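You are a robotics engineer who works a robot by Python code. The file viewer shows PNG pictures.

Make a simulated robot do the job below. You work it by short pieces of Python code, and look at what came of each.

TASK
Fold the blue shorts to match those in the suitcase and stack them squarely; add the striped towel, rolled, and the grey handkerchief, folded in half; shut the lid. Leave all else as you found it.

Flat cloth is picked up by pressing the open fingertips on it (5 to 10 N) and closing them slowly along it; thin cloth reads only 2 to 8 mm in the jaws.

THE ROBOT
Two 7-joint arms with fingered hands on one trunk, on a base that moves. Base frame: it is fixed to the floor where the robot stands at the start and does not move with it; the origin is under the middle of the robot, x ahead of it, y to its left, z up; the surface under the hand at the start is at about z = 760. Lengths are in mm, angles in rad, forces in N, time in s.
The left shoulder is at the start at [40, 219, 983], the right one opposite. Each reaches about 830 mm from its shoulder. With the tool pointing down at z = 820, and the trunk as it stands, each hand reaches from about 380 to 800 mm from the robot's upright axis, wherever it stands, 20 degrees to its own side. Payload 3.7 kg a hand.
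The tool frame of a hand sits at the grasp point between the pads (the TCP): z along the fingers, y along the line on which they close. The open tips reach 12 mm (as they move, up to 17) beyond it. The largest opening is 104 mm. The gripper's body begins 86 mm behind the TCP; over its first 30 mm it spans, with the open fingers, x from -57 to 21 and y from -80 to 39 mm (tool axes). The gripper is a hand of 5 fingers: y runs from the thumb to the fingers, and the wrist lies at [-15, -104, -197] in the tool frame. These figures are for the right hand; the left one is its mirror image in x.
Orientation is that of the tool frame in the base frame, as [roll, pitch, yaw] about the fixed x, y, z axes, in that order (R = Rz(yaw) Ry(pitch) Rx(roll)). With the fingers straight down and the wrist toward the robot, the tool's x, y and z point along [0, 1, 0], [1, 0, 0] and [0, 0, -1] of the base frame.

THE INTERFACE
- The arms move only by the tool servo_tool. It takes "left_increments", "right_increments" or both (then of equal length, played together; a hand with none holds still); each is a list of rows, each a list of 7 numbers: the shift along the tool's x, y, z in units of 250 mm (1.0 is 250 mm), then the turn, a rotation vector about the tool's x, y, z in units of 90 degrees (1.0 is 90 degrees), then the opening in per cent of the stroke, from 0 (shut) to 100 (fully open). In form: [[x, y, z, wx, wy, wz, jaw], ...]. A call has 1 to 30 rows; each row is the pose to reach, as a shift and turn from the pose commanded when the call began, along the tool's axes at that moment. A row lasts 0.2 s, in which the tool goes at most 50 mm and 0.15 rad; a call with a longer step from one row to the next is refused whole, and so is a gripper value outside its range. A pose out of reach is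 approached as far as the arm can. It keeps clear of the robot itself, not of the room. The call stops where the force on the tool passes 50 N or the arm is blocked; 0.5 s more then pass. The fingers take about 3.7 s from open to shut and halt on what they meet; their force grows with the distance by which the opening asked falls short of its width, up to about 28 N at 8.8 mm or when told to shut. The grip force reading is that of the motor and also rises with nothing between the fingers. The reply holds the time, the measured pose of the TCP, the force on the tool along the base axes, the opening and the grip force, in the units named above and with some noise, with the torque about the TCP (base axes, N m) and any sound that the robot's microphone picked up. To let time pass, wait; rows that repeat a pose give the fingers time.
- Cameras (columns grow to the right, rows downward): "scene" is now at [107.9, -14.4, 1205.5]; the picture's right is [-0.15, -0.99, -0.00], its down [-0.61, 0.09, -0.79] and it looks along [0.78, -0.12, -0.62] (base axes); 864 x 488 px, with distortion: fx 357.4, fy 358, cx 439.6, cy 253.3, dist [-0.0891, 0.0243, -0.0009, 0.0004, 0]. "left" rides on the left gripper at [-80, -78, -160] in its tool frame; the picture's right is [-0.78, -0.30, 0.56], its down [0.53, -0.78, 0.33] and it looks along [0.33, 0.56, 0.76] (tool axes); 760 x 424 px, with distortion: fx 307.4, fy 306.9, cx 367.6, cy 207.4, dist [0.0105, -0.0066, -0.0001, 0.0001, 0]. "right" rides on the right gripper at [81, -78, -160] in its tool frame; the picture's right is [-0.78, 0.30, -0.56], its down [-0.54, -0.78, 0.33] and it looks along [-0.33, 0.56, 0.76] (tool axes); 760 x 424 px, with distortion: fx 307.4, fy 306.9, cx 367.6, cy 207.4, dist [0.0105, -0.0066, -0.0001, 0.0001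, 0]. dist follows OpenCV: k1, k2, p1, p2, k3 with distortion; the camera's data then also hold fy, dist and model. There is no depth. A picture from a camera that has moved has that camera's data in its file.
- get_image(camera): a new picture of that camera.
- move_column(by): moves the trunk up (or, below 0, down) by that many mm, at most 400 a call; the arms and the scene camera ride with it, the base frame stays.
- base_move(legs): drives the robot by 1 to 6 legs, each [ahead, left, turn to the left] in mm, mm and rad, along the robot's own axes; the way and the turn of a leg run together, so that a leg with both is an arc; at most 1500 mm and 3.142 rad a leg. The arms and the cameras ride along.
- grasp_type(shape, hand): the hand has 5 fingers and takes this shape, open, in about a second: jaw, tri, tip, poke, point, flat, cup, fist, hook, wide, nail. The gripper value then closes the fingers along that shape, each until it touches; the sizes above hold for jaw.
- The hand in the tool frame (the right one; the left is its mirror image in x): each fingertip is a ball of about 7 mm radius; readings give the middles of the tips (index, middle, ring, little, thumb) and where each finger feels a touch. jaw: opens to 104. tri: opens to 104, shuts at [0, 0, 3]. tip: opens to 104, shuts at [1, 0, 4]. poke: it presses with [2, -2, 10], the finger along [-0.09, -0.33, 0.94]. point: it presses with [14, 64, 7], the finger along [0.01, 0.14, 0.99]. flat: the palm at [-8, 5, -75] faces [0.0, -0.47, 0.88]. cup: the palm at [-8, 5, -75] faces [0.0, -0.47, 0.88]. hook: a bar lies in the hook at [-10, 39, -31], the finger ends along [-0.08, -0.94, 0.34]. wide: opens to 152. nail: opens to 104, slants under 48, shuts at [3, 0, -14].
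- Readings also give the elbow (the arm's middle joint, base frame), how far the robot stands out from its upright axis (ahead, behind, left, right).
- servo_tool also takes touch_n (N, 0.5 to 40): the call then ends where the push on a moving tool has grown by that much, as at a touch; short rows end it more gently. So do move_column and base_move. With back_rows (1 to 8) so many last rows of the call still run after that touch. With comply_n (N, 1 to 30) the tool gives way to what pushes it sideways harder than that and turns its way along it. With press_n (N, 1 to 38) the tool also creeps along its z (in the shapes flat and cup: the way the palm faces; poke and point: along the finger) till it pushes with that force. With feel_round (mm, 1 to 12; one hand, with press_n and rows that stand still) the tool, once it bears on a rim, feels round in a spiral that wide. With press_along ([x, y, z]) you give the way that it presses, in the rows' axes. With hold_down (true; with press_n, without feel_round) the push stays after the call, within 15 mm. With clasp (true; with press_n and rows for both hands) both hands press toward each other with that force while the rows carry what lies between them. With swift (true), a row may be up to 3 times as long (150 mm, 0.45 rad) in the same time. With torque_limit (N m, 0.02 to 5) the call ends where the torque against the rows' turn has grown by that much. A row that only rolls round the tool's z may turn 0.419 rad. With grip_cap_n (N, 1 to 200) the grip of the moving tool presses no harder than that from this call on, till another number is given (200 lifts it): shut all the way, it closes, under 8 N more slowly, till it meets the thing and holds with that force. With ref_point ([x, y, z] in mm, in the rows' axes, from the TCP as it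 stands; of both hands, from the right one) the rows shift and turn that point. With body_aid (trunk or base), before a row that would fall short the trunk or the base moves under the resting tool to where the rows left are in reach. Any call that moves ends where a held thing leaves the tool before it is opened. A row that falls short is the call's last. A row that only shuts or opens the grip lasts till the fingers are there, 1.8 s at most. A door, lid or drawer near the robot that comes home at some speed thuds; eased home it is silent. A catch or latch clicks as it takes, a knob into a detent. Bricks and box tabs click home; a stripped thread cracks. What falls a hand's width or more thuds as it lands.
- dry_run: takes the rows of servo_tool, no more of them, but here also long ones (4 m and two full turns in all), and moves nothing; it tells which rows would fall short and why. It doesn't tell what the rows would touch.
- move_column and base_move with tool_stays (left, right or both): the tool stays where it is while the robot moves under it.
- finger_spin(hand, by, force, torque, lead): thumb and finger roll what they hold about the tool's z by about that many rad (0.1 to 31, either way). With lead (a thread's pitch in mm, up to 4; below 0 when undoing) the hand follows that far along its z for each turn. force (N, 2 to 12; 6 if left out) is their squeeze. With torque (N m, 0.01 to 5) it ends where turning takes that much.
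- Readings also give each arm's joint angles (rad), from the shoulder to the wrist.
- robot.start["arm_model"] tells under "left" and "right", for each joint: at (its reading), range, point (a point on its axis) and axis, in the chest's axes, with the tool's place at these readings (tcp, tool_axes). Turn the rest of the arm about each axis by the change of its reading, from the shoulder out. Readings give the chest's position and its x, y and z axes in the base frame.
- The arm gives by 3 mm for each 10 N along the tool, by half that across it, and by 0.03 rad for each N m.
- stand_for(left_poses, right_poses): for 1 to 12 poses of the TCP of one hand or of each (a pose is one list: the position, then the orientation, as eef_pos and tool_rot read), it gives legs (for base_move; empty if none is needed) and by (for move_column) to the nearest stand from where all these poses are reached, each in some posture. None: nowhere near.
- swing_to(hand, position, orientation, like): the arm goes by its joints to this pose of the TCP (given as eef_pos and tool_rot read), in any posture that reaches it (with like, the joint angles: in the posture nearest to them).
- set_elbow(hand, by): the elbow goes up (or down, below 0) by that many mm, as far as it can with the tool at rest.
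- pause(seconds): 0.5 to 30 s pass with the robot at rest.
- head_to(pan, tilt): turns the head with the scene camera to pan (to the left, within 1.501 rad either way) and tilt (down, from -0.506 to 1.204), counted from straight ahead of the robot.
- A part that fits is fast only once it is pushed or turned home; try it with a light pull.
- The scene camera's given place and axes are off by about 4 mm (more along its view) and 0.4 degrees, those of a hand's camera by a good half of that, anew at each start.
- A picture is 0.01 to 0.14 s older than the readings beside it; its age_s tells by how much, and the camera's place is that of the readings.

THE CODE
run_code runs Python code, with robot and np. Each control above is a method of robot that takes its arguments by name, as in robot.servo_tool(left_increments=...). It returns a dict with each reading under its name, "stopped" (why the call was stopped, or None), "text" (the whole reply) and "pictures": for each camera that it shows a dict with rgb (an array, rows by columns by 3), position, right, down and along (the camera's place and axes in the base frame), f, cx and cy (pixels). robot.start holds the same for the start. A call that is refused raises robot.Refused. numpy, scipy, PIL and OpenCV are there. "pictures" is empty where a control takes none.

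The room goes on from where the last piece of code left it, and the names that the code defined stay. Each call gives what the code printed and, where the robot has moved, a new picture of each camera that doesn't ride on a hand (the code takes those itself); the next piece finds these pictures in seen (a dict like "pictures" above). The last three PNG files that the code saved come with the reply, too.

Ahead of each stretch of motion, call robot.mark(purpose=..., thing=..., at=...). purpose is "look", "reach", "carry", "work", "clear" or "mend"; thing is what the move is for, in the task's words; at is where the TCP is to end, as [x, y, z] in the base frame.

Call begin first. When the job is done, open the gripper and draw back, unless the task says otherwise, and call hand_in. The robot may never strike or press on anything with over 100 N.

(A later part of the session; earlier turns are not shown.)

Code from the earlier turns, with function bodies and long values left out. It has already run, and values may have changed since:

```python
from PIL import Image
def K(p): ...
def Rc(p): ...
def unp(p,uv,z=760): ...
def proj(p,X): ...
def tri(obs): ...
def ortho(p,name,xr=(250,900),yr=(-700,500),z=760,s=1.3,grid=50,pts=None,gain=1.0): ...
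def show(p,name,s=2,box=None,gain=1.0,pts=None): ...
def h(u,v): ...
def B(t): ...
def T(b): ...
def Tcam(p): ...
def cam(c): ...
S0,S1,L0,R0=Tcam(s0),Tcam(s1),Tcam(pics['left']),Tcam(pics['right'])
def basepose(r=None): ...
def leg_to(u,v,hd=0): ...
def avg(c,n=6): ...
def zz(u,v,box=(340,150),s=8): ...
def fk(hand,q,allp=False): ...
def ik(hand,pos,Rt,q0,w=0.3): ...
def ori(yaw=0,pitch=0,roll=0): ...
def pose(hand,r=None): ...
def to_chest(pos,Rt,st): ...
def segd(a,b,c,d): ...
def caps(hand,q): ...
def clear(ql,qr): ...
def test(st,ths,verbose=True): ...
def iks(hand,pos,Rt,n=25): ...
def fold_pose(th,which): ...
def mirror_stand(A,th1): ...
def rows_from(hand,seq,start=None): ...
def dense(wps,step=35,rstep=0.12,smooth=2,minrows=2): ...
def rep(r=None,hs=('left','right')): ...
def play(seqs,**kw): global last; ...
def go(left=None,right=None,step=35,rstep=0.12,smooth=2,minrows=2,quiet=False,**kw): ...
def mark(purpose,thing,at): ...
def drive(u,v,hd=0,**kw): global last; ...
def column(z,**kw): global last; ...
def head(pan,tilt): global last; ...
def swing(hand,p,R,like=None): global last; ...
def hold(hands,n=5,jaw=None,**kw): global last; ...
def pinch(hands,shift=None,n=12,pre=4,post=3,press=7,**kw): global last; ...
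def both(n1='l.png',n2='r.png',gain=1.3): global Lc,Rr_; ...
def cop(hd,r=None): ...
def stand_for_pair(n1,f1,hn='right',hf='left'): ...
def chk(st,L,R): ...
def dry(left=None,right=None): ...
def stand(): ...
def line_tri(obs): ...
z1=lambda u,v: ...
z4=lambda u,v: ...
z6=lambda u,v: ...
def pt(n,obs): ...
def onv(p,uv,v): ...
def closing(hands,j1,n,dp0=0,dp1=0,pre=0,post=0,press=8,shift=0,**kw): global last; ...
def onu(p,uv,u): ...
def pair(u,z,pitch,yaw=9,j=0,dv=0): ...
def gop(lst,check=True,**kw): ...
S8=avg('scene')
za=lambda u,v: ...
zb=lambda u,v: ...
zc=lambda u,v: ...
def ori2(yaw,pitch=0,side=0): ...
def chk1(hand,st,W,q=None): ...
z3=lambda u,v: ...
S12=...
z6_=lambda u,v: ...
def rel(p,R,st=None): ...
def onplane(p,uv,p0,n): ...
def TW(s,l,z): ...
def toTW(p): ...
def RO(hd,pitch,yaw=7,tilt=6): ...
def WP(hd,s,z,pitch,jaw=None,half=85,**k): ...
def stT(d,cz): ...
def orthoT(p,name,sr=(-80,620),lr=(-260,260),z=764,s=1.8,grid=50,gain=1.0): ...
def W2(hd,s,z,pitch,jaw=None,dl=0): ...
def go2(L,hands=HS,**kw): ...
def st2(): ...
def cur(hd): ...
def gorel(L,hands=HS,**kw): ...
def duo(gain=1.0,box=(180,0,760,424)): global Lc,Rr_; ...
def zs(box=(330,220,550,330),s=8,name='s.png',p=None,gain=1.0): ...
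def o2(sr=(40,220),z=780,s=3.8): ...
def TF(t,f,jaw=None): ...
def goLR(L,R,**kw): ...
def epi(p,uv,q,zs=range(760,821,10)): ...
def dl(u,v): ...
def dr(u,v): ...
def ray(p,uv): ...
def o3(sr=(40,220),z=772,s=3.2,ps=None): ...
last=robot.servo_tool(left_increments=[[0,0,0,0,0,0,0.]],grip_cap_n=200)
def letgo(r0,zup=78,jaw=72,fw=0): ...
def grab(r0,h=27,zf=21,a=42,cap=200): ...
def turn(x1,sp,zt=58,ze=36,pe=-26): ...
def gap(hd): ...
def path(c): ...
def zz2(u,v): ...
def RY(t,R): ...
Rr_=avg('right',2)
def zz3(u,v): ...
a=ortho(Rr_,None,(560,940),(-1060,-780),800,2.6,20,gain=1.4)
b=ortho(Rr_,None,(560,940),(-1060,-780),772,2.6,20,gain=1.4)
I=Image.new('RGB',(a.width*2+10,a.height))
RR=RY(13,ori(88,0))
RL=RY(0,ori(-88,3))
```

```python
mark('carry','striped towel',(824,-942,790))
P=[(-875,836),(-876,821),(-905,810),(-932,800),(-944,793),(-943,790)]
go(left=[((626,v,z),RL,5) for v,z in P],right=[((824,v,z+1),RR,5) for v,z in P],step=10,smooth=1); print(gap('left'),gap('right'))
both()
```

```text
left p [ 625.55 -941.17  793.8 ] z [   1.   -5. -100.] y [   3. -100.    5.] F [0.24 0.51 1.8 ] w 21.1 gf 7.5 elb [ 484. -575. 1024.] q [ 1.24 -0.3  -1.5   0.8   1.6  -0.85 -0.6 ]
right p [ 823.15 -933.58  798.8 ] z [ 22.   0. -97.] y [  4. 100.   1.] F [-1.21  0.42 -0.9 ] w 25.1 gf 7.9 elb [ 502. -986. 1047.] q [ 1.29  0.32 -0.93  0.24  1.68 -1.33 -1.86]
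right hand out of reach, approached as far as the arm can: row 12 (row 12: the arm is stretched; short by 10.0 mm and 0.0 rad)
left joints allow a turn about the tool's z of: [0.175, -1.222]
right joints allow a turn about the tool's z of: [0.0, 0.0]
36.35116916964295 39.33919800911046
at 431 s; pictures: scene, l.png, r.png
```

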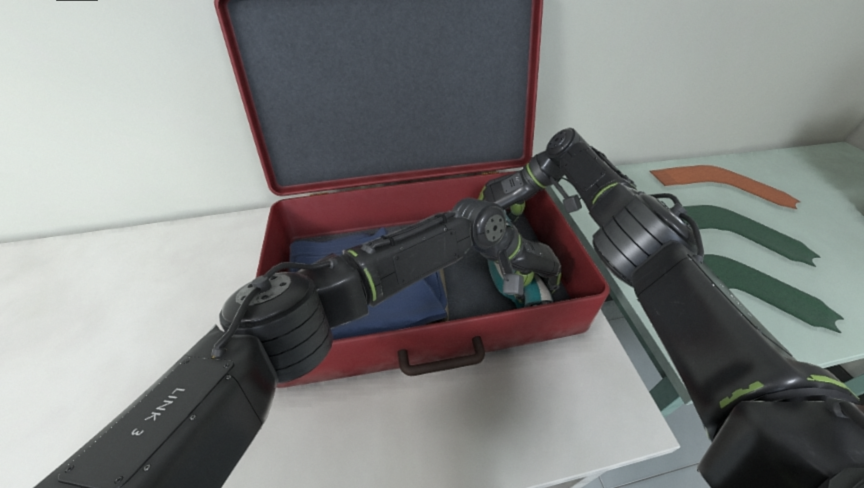

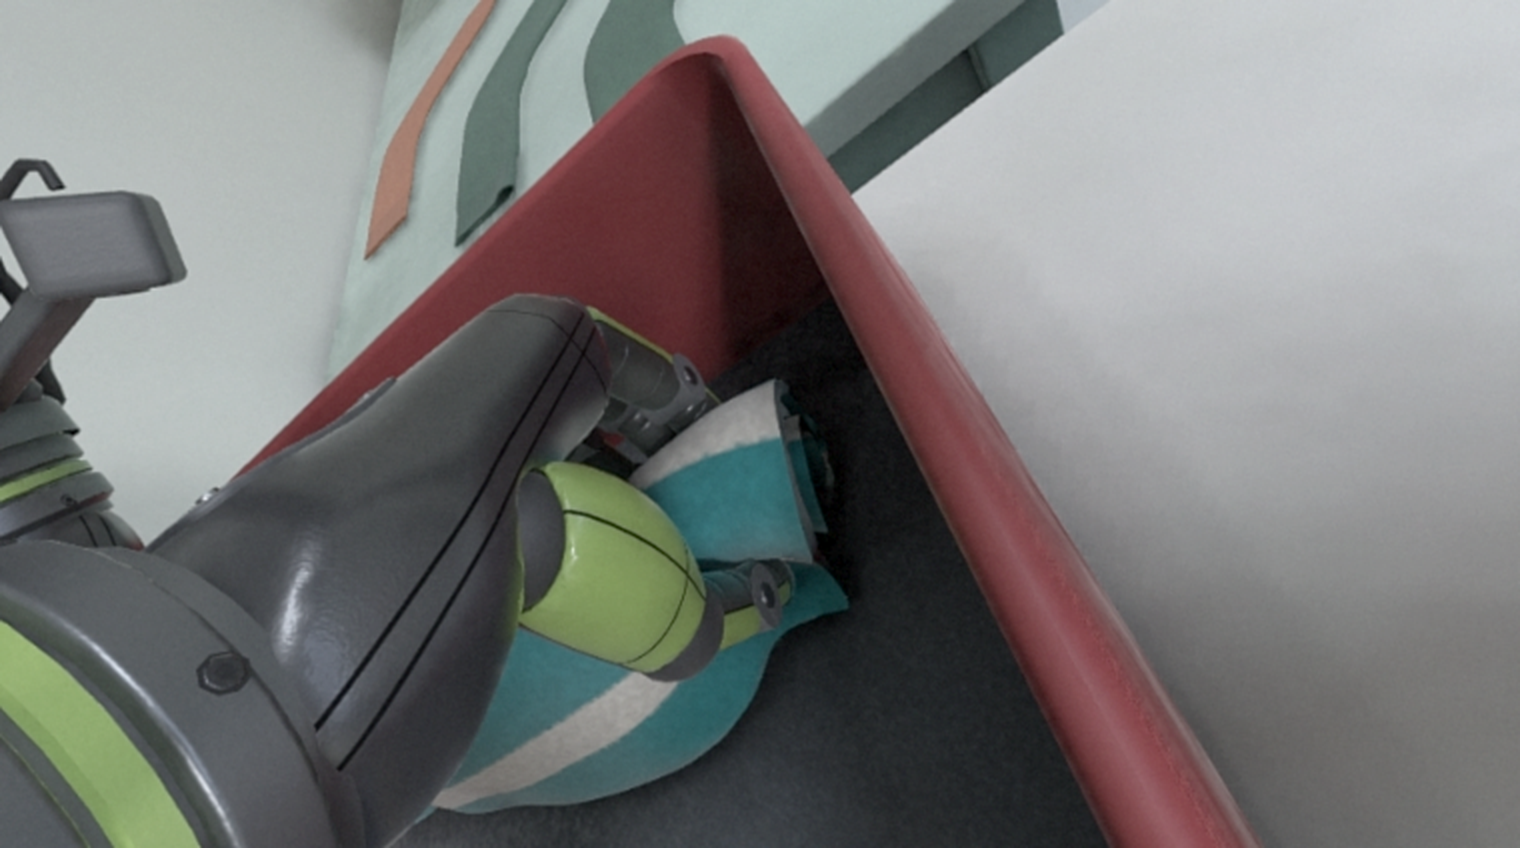

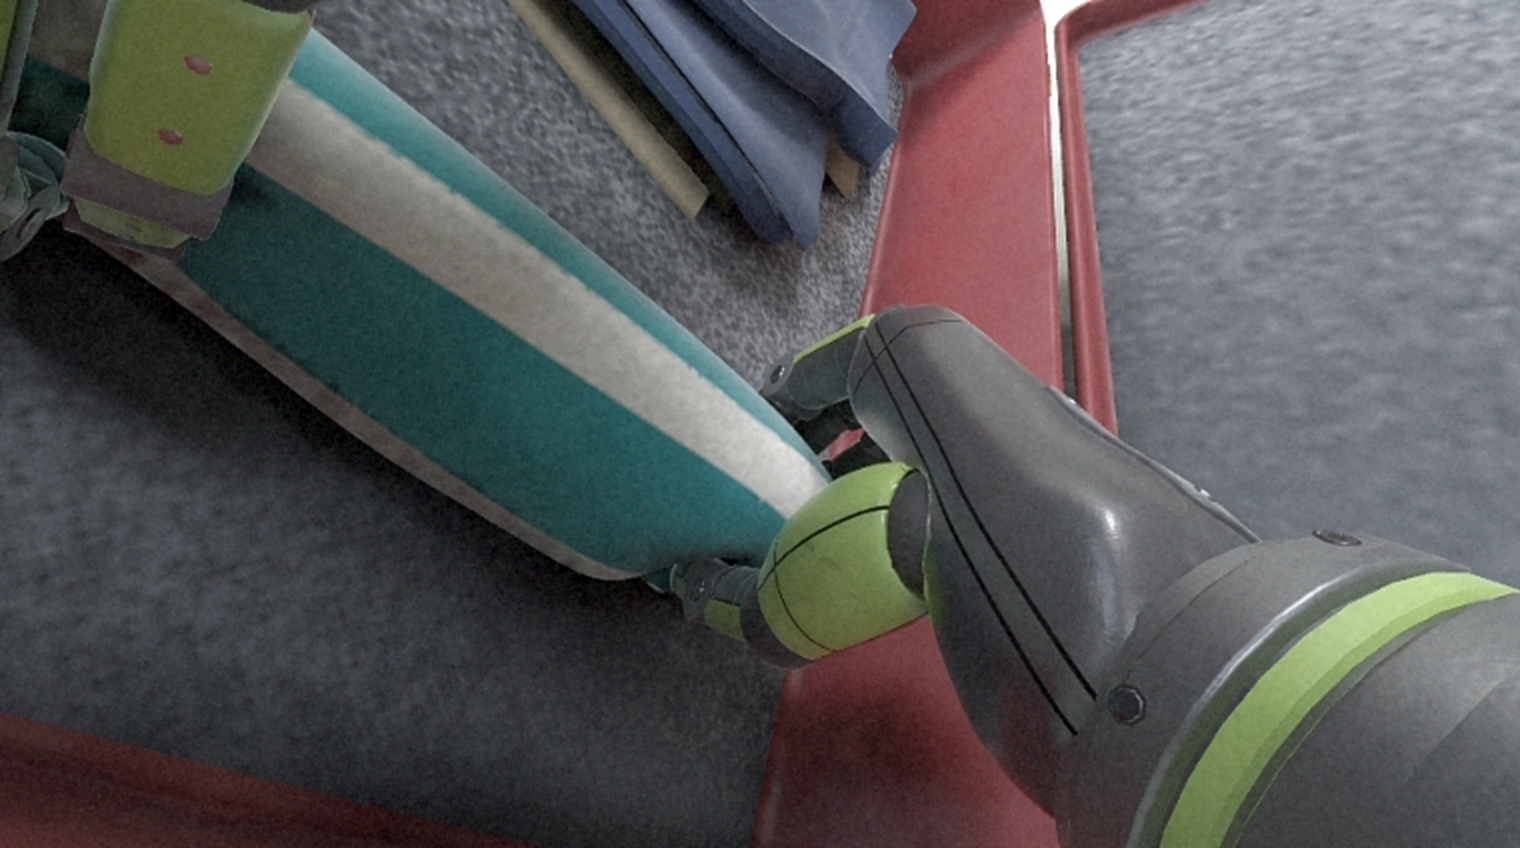

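```python
RR=RY(17,ori(88,0))
go(left=[((626,-928,792),RL,5)],right=[((823,-925,793),RR,5)],step=8,smooth=0,quiet=True)
mark('clear','striped towel',(780,-915,930))
go(left=[((626,-927,793),RL,50),((626,-926,797),RL,88)],right=[((823,-924,794),RR,50),((822,-924,798),RR,88)],minrows=12,smooth=0,grip_cap_n=200,quiet=True)
go(left=[((628,-925,850),RL,92),((630,-900,920),ori(-80,3),92),((640,-760,975),ori(-50,3),92)],right=[((808,-924,850),RR,92),((790,-925,920),RY(12,ori(85,0)),92),((770,-935,950),RY(6,ori(70,0)),92)],step=28,smooth=1)
S=avg('scene',3); zs((400,160,620,330),6,gain=1.3); both()
```

```text
left p [ 640.49 -759.89  974.4 ] z [   4.   -4. -100.] y [ 64. -77.   5.] F [-0.34 -0.54  0.7 ] w 94.5 gf 0.1 elb [ 505. -376. 1149.] q [ 1.67  0.34 -1.53  1.74  1.29 -1.03  0.62]
right p [ 769.48 -935.4   950.  ] z [ 10.   1. -99.] y [34. 94.  4.] F [-0.48  0.47 -0.1 ] w 93.2 gf 0.0 elb [  448. -1102.  1071.] q [ 1.33  0.73 -1.    1.12  1.71 -1.36 -0.95]
left joints allow a turn about the tool's z of: [2.094, -2.443]
right joints allow a turn about the tool's z of: [3.491, -0.698]
at 439 s; pictures: scene, s.png, l.png, r.png
```

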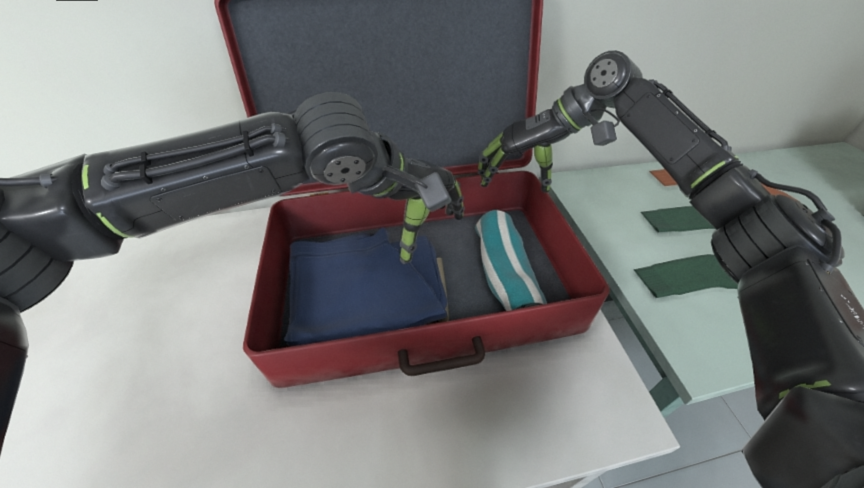

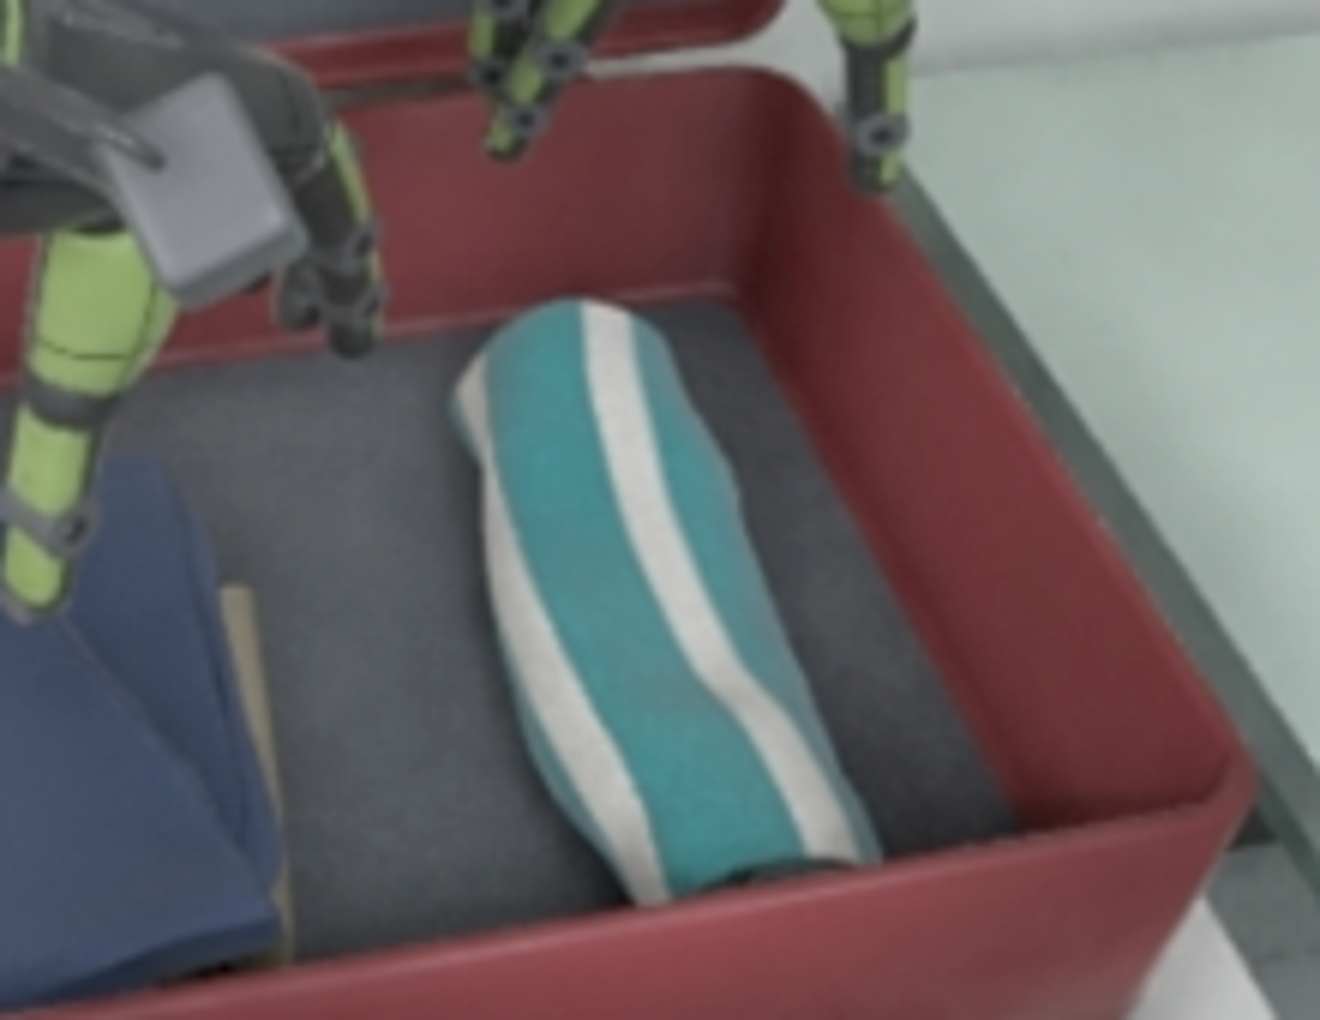

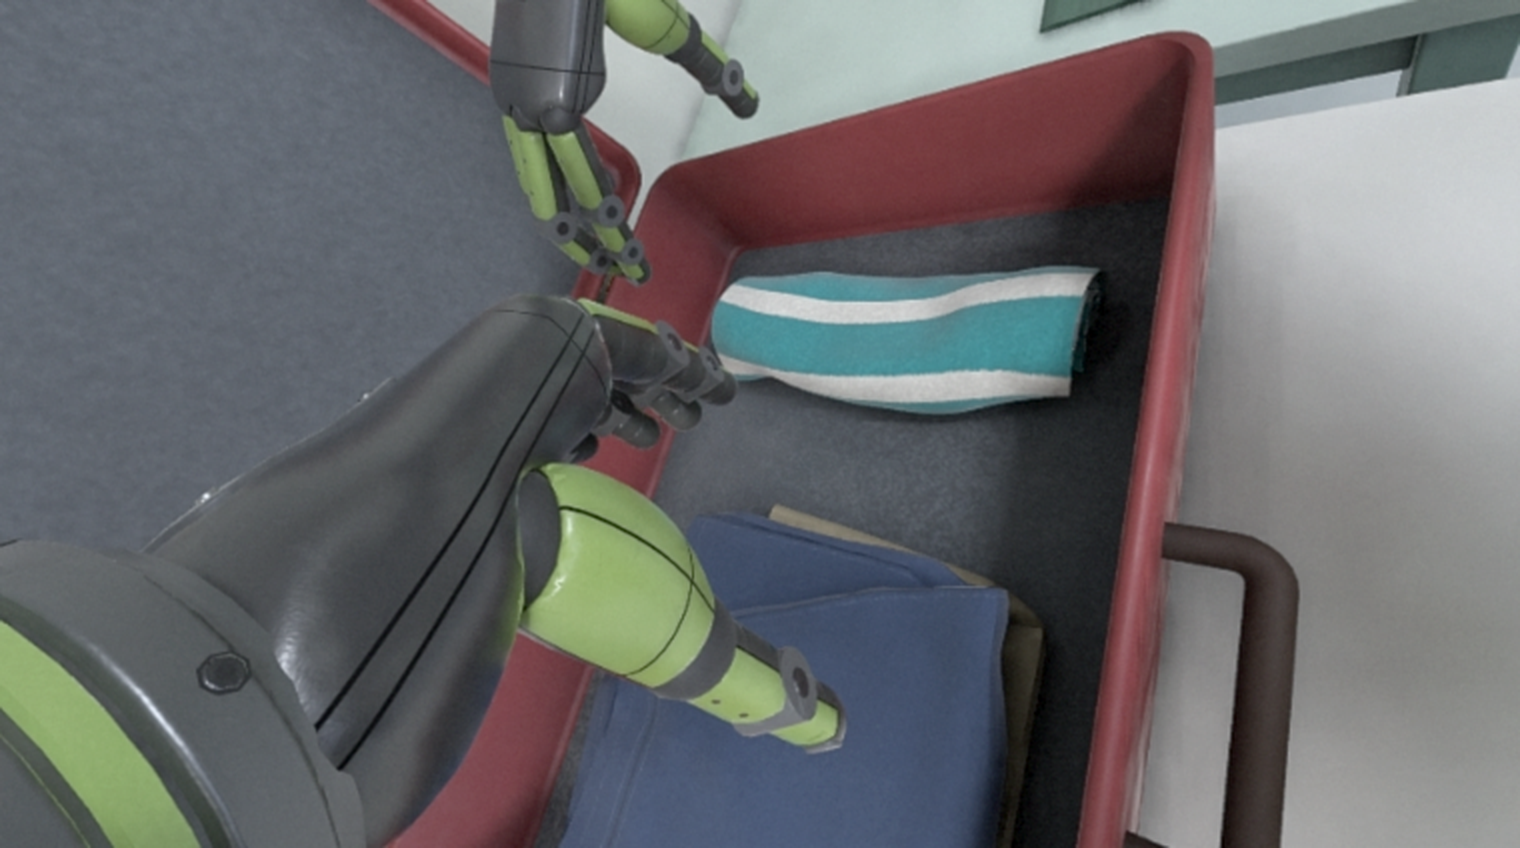

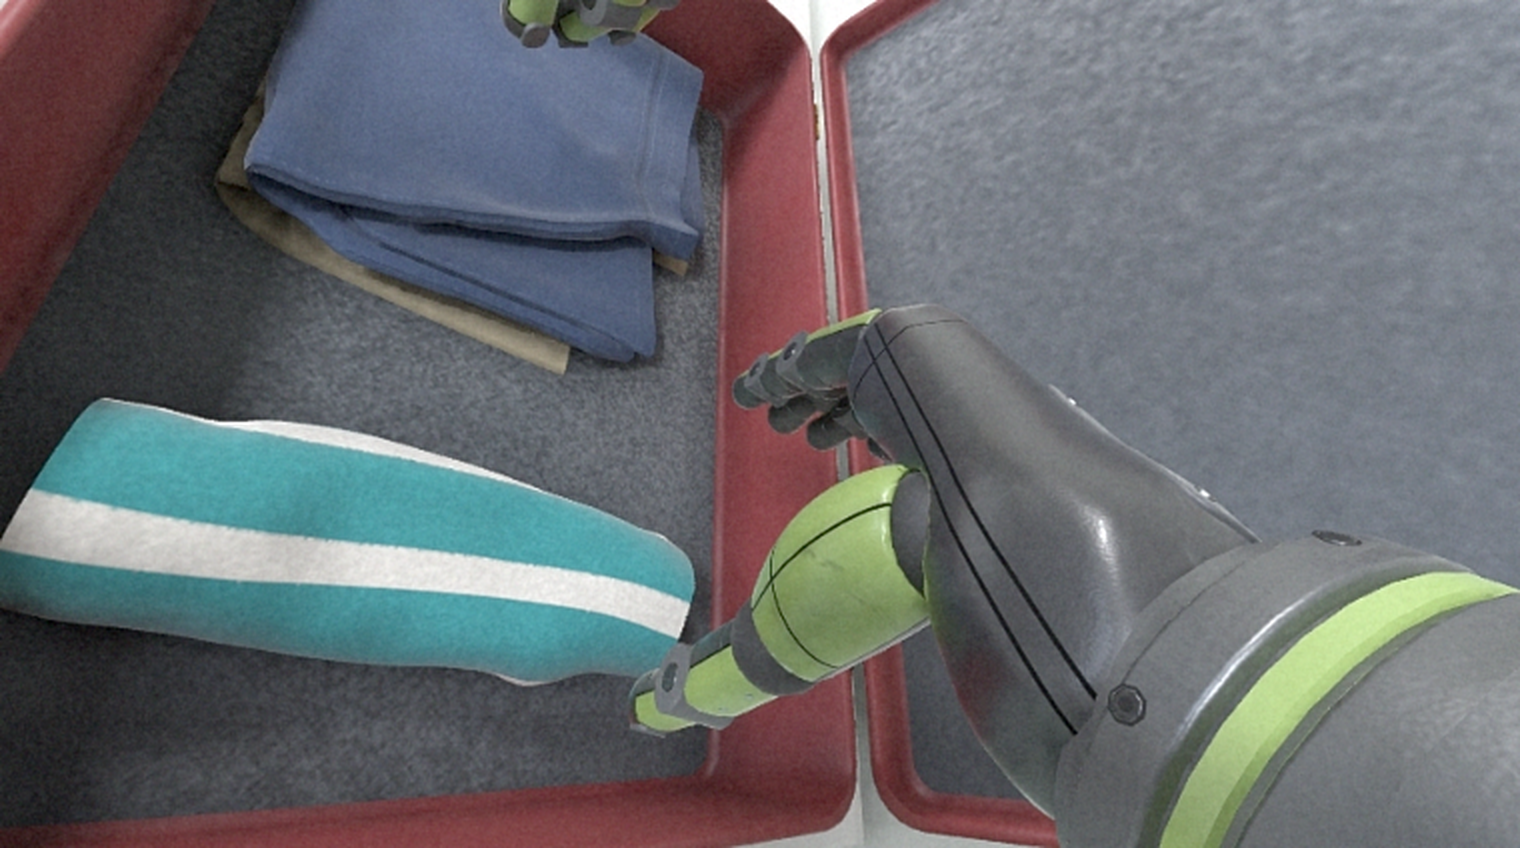

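```python
S=cam('scene')
show(S,'s.png',2)
print(basepose(), pose('left'), pose('right'))
```

```text
(np.float64(163.19048538191015), np.float64(-686.7148356347171), 0.002339204138894213) (array([ 640.49, -759.89,  974.4 ]), array([[ 0.77,  0.64,  0.04],
       [ 0.64, -0.77, -0.04],
       [ 0.  ,  0.05, -1.  ]])) (array([ 769.48, -935.4 ,  950.  ]), array([[-0.93,  0.34,  0.1 ],
       [ 0.34,  0.94,  0.01],
       [-0.1 ,  0.04, -0.99]]))
at 439 s; pictures: s.png
```

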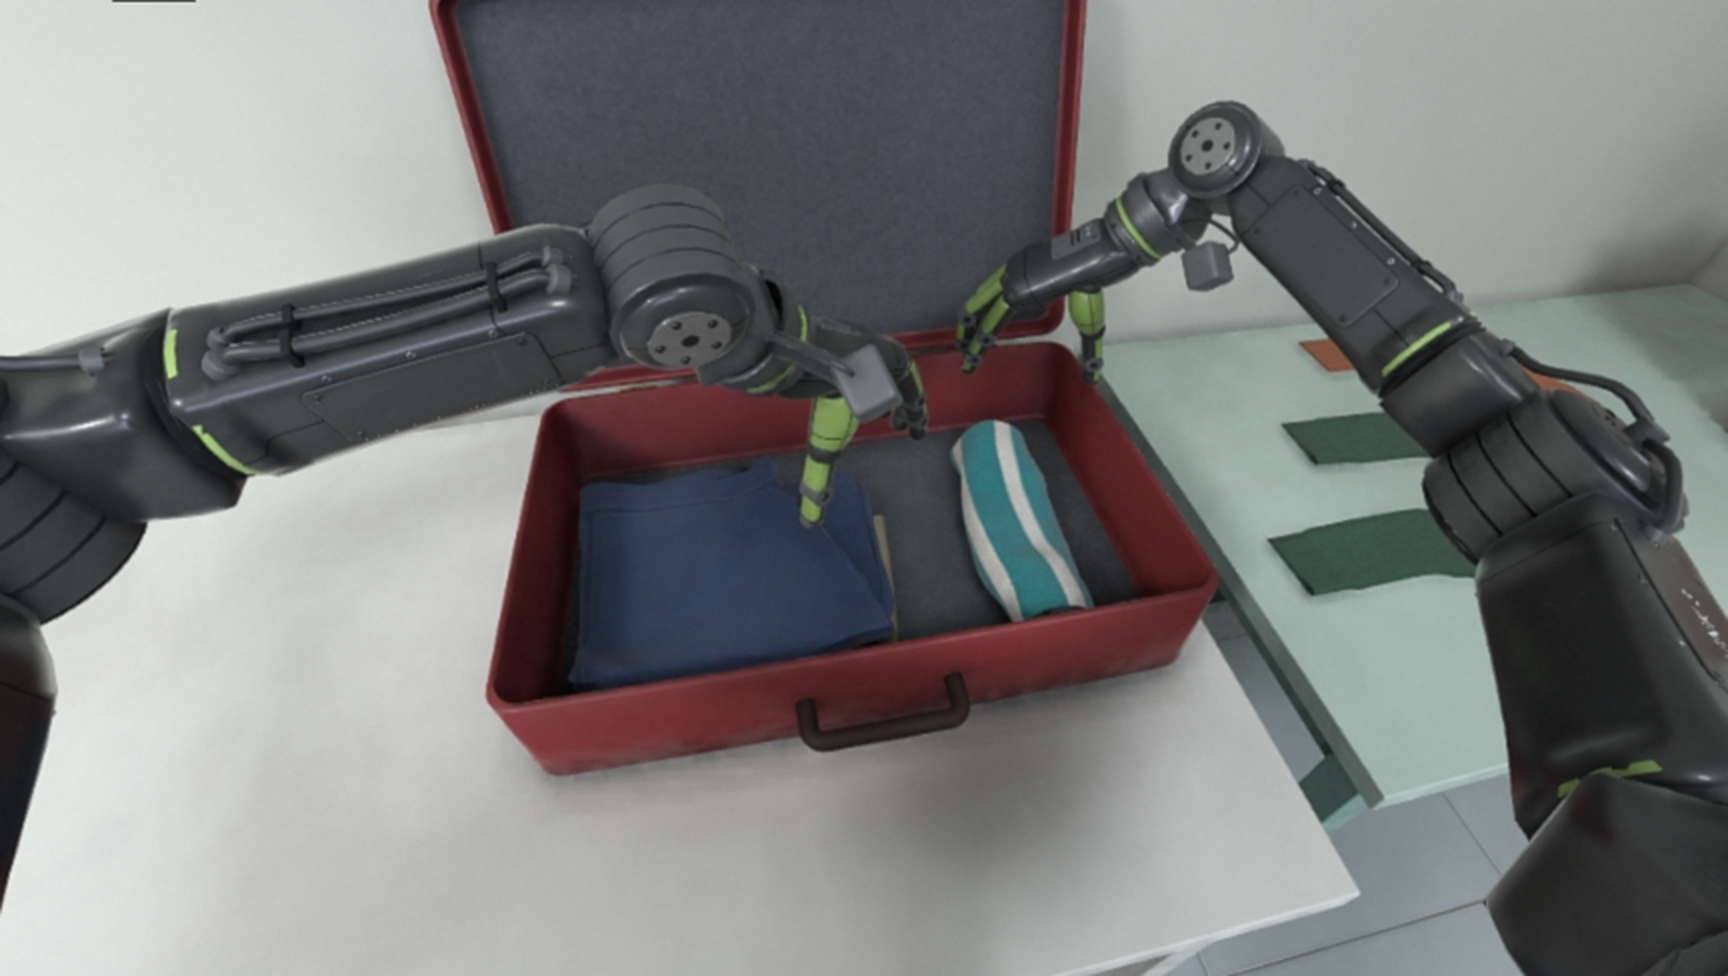

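```python
print(last['text'])
pics=[k for k,v in globals().items() if isinstance(v,dict) and 'rgb' in v]
for k in pics:
    p=globals()[k]
    print(k,p['rgb'].shape,T(p['position']).round(),T(p['along']).round(2))
```

```text
time_s: 438.6
left_eef_pos: [350.1, -930.1, 974.4]
left_tool_rot: [3.089, -0.002, 0.353]
left_wrist_force: [-0.5, -0.4, 0.7]
left_ft_torque: [0.1, -0.05, 0.04]
left_grip_width: 94.5
left_finger_force: 0.1
left_shape: jaw
left_fingertips: [[-5.9, 54.7, 3.7], [10.8, 55.5, 3.8], [28.4, 55.7, -0.5], [42.4, 53.0, -16.7], [0.4, -56.5, 2.9]]
left_joint angles: [1.669, 0.34, -1.531, 1.737, 1.286, -1.03, 0.616]
left_elbow: [350.0, -523.1, 1148.9]
right_eef_pos: [413.1, -1138.6, 950.0]
right_tool_rot: [3.1, 0.096, 2.45]
right_wrist_force: [-0.3, 0.6, -0.1]
right_ft_torque: [-0.07, -0.06, -0.05]
right_grip_width: 93.2
right_finger_force: 0.0
right_shape: jaw
right_fingertips: [[6.4, 55.2, 3.9], [-10.7, 54.2, 4.4], [-28.4, 55.1, 0.2], [-43.4, 53.6, -18.0], [0.1, -54.9, 2.7]]
right_joint angles: [1.333, 0.733, -1.0, 1.117, 1.714, -1.358, -0.948]
right_elbow: [54.1, -1188.0, 1071.0]
left joints allow a turn about the tool's z of: [2.094, -2.443]
right joints allow a turn about the tool's z of: [3.491, -0.698]
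trunk travel left (down, up): [-356.0, 116.0]
robot x, y, heading: [-75.4, -701.8, -0.338]
stands out: [670.0, 370.0, 360.0, 500.0]
chest position: [-72.9, -701.5, 1118.4]
chest axes: [[0.9445, -0.3284, -0.0029], [0.3284, 0.9446, 0.0014], [0.0022, -0.0022, 1.0]]
head pan, tilt: [-0.201, 0.799]
s1 (488, 864, 3) [  95.  -46. 1215.] [ 0.7  -0.49 -0.52]
s0 (488, 864, 3) [ 107.   22. 1206.] [ 0.77  0.15 -0.62]
L0 (424, 760, 3) [ 364.  288. 1098.] [ 0.22  0.61 -0.76]
S0 (488, 864, 3) [  93.   57. 1206.] [ 0.68  0.4  -0.62]
S1 (488, 864, 3) [ 105.  -12. 1215.] [ 0.82 -0.23 -0.52]
S2 (488, 864, 3) [ 260. -303. 1415.] [ 0.61 -0.07 -0.79]
L2 (424, 760, 3) [ 601. -150. 1328.] [ 0.41  0.51 -0.76]
R2 (424, 760, 3) [ 600. -399. 1315.] [ 0.63 -0.12 -0.76]
S3 (488, 864, 3) [ 235. -271. 1395.] [ 0.33  0.16 -0.93]
S4 (488, 864, 3) [ 198.  183. 1218.] [ 0.66 -0.01 -0.75]
L5 (424, 760, 3) [749. 263. 931.] [ 0.42  0.5  -0.76]
R5 (424, 760, 3) [309. 253. 933.] [ 0.29  0.59 -0.76]
Lc (424, 760, 3) [ 742. -528. 1130.] [ 0.68 -0.02 -0.73]
Rr_ (424, 760, 3) [ 942. -708. 1098.] [ 0.41  0.58 -0.7 ]
S (488, 864, 3) [ 485. -573. 1330.] [ 0.69  0.1  -0.72]
S6 (488, 864, 3) [ 309. -121. 1218.] [ 0.65  0.12 -0.75]
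S7 (488, 864, 3) [ 465. -517. 1438.] [ 0.62  0.22 -0.75]
L7 (424, 760, 3) [ 731. -386. 1286.] [ 0.59  0.44 -0.68]
R7 (424, 760, 3) [ 752. -448. 1290.] [ 0.73  0.03 -0.68]
SB (488, 864, 3) [ 464. -517. 1438.] [ 0.62  0.22 -0.75]
S8 (488, 864, 3) [ 144.  342. 1446.] [ 0.56  0.47 -0.68]
L8 (424, 760, 3) [ 405.  464. 1120.] [ 0.48  0.43 -0.76]
R8 (424, 760, 3) [ 452.  338. 1121.] [ 0.64 -0.03 -0.77]
S9 (488, 864, 3) [ 166.  343. 1316.] [ 0.71  0.27 -0.65]
L9 (424, 760, 3) [ 606.  648. 1002.] [ 0.7  -0.16 -0.69]
S10 (488, 864, 3) [ 179.  323. 1468.] [ 0.87  0.1  -0.48]
L10 (424, 760, 3) [ 530.  384. 1464.] [ 0.93 -0.07 -0.35]
S11 (488, 864, 3) [ 255.  109. 1468.] [ 0.75  0.45 -0.48]
R11 (424, 760, 3) [ 547.  107. 1121.] [ 0.64 -0.03 -0.77]
S12 (488, 864, 3) [ 255.  110. 1468.] [ 0.75  0.45 -0.48]
R12 (424, 760, 3) [ 722.   94. 1065.] [ 0.34  0.7  -0.62]
at 439 s; pictures: none, as the robot has not moved
```

```python
show(S0,'a.png',2); show(S8,'b.png',2); show(S12,'c.png',2)
print(robot.start['stands out'])
```

```text
[620.0, 430.0, 410.0, 550.0]
at 439 s; pictures: a.png, b.png, c.png
```

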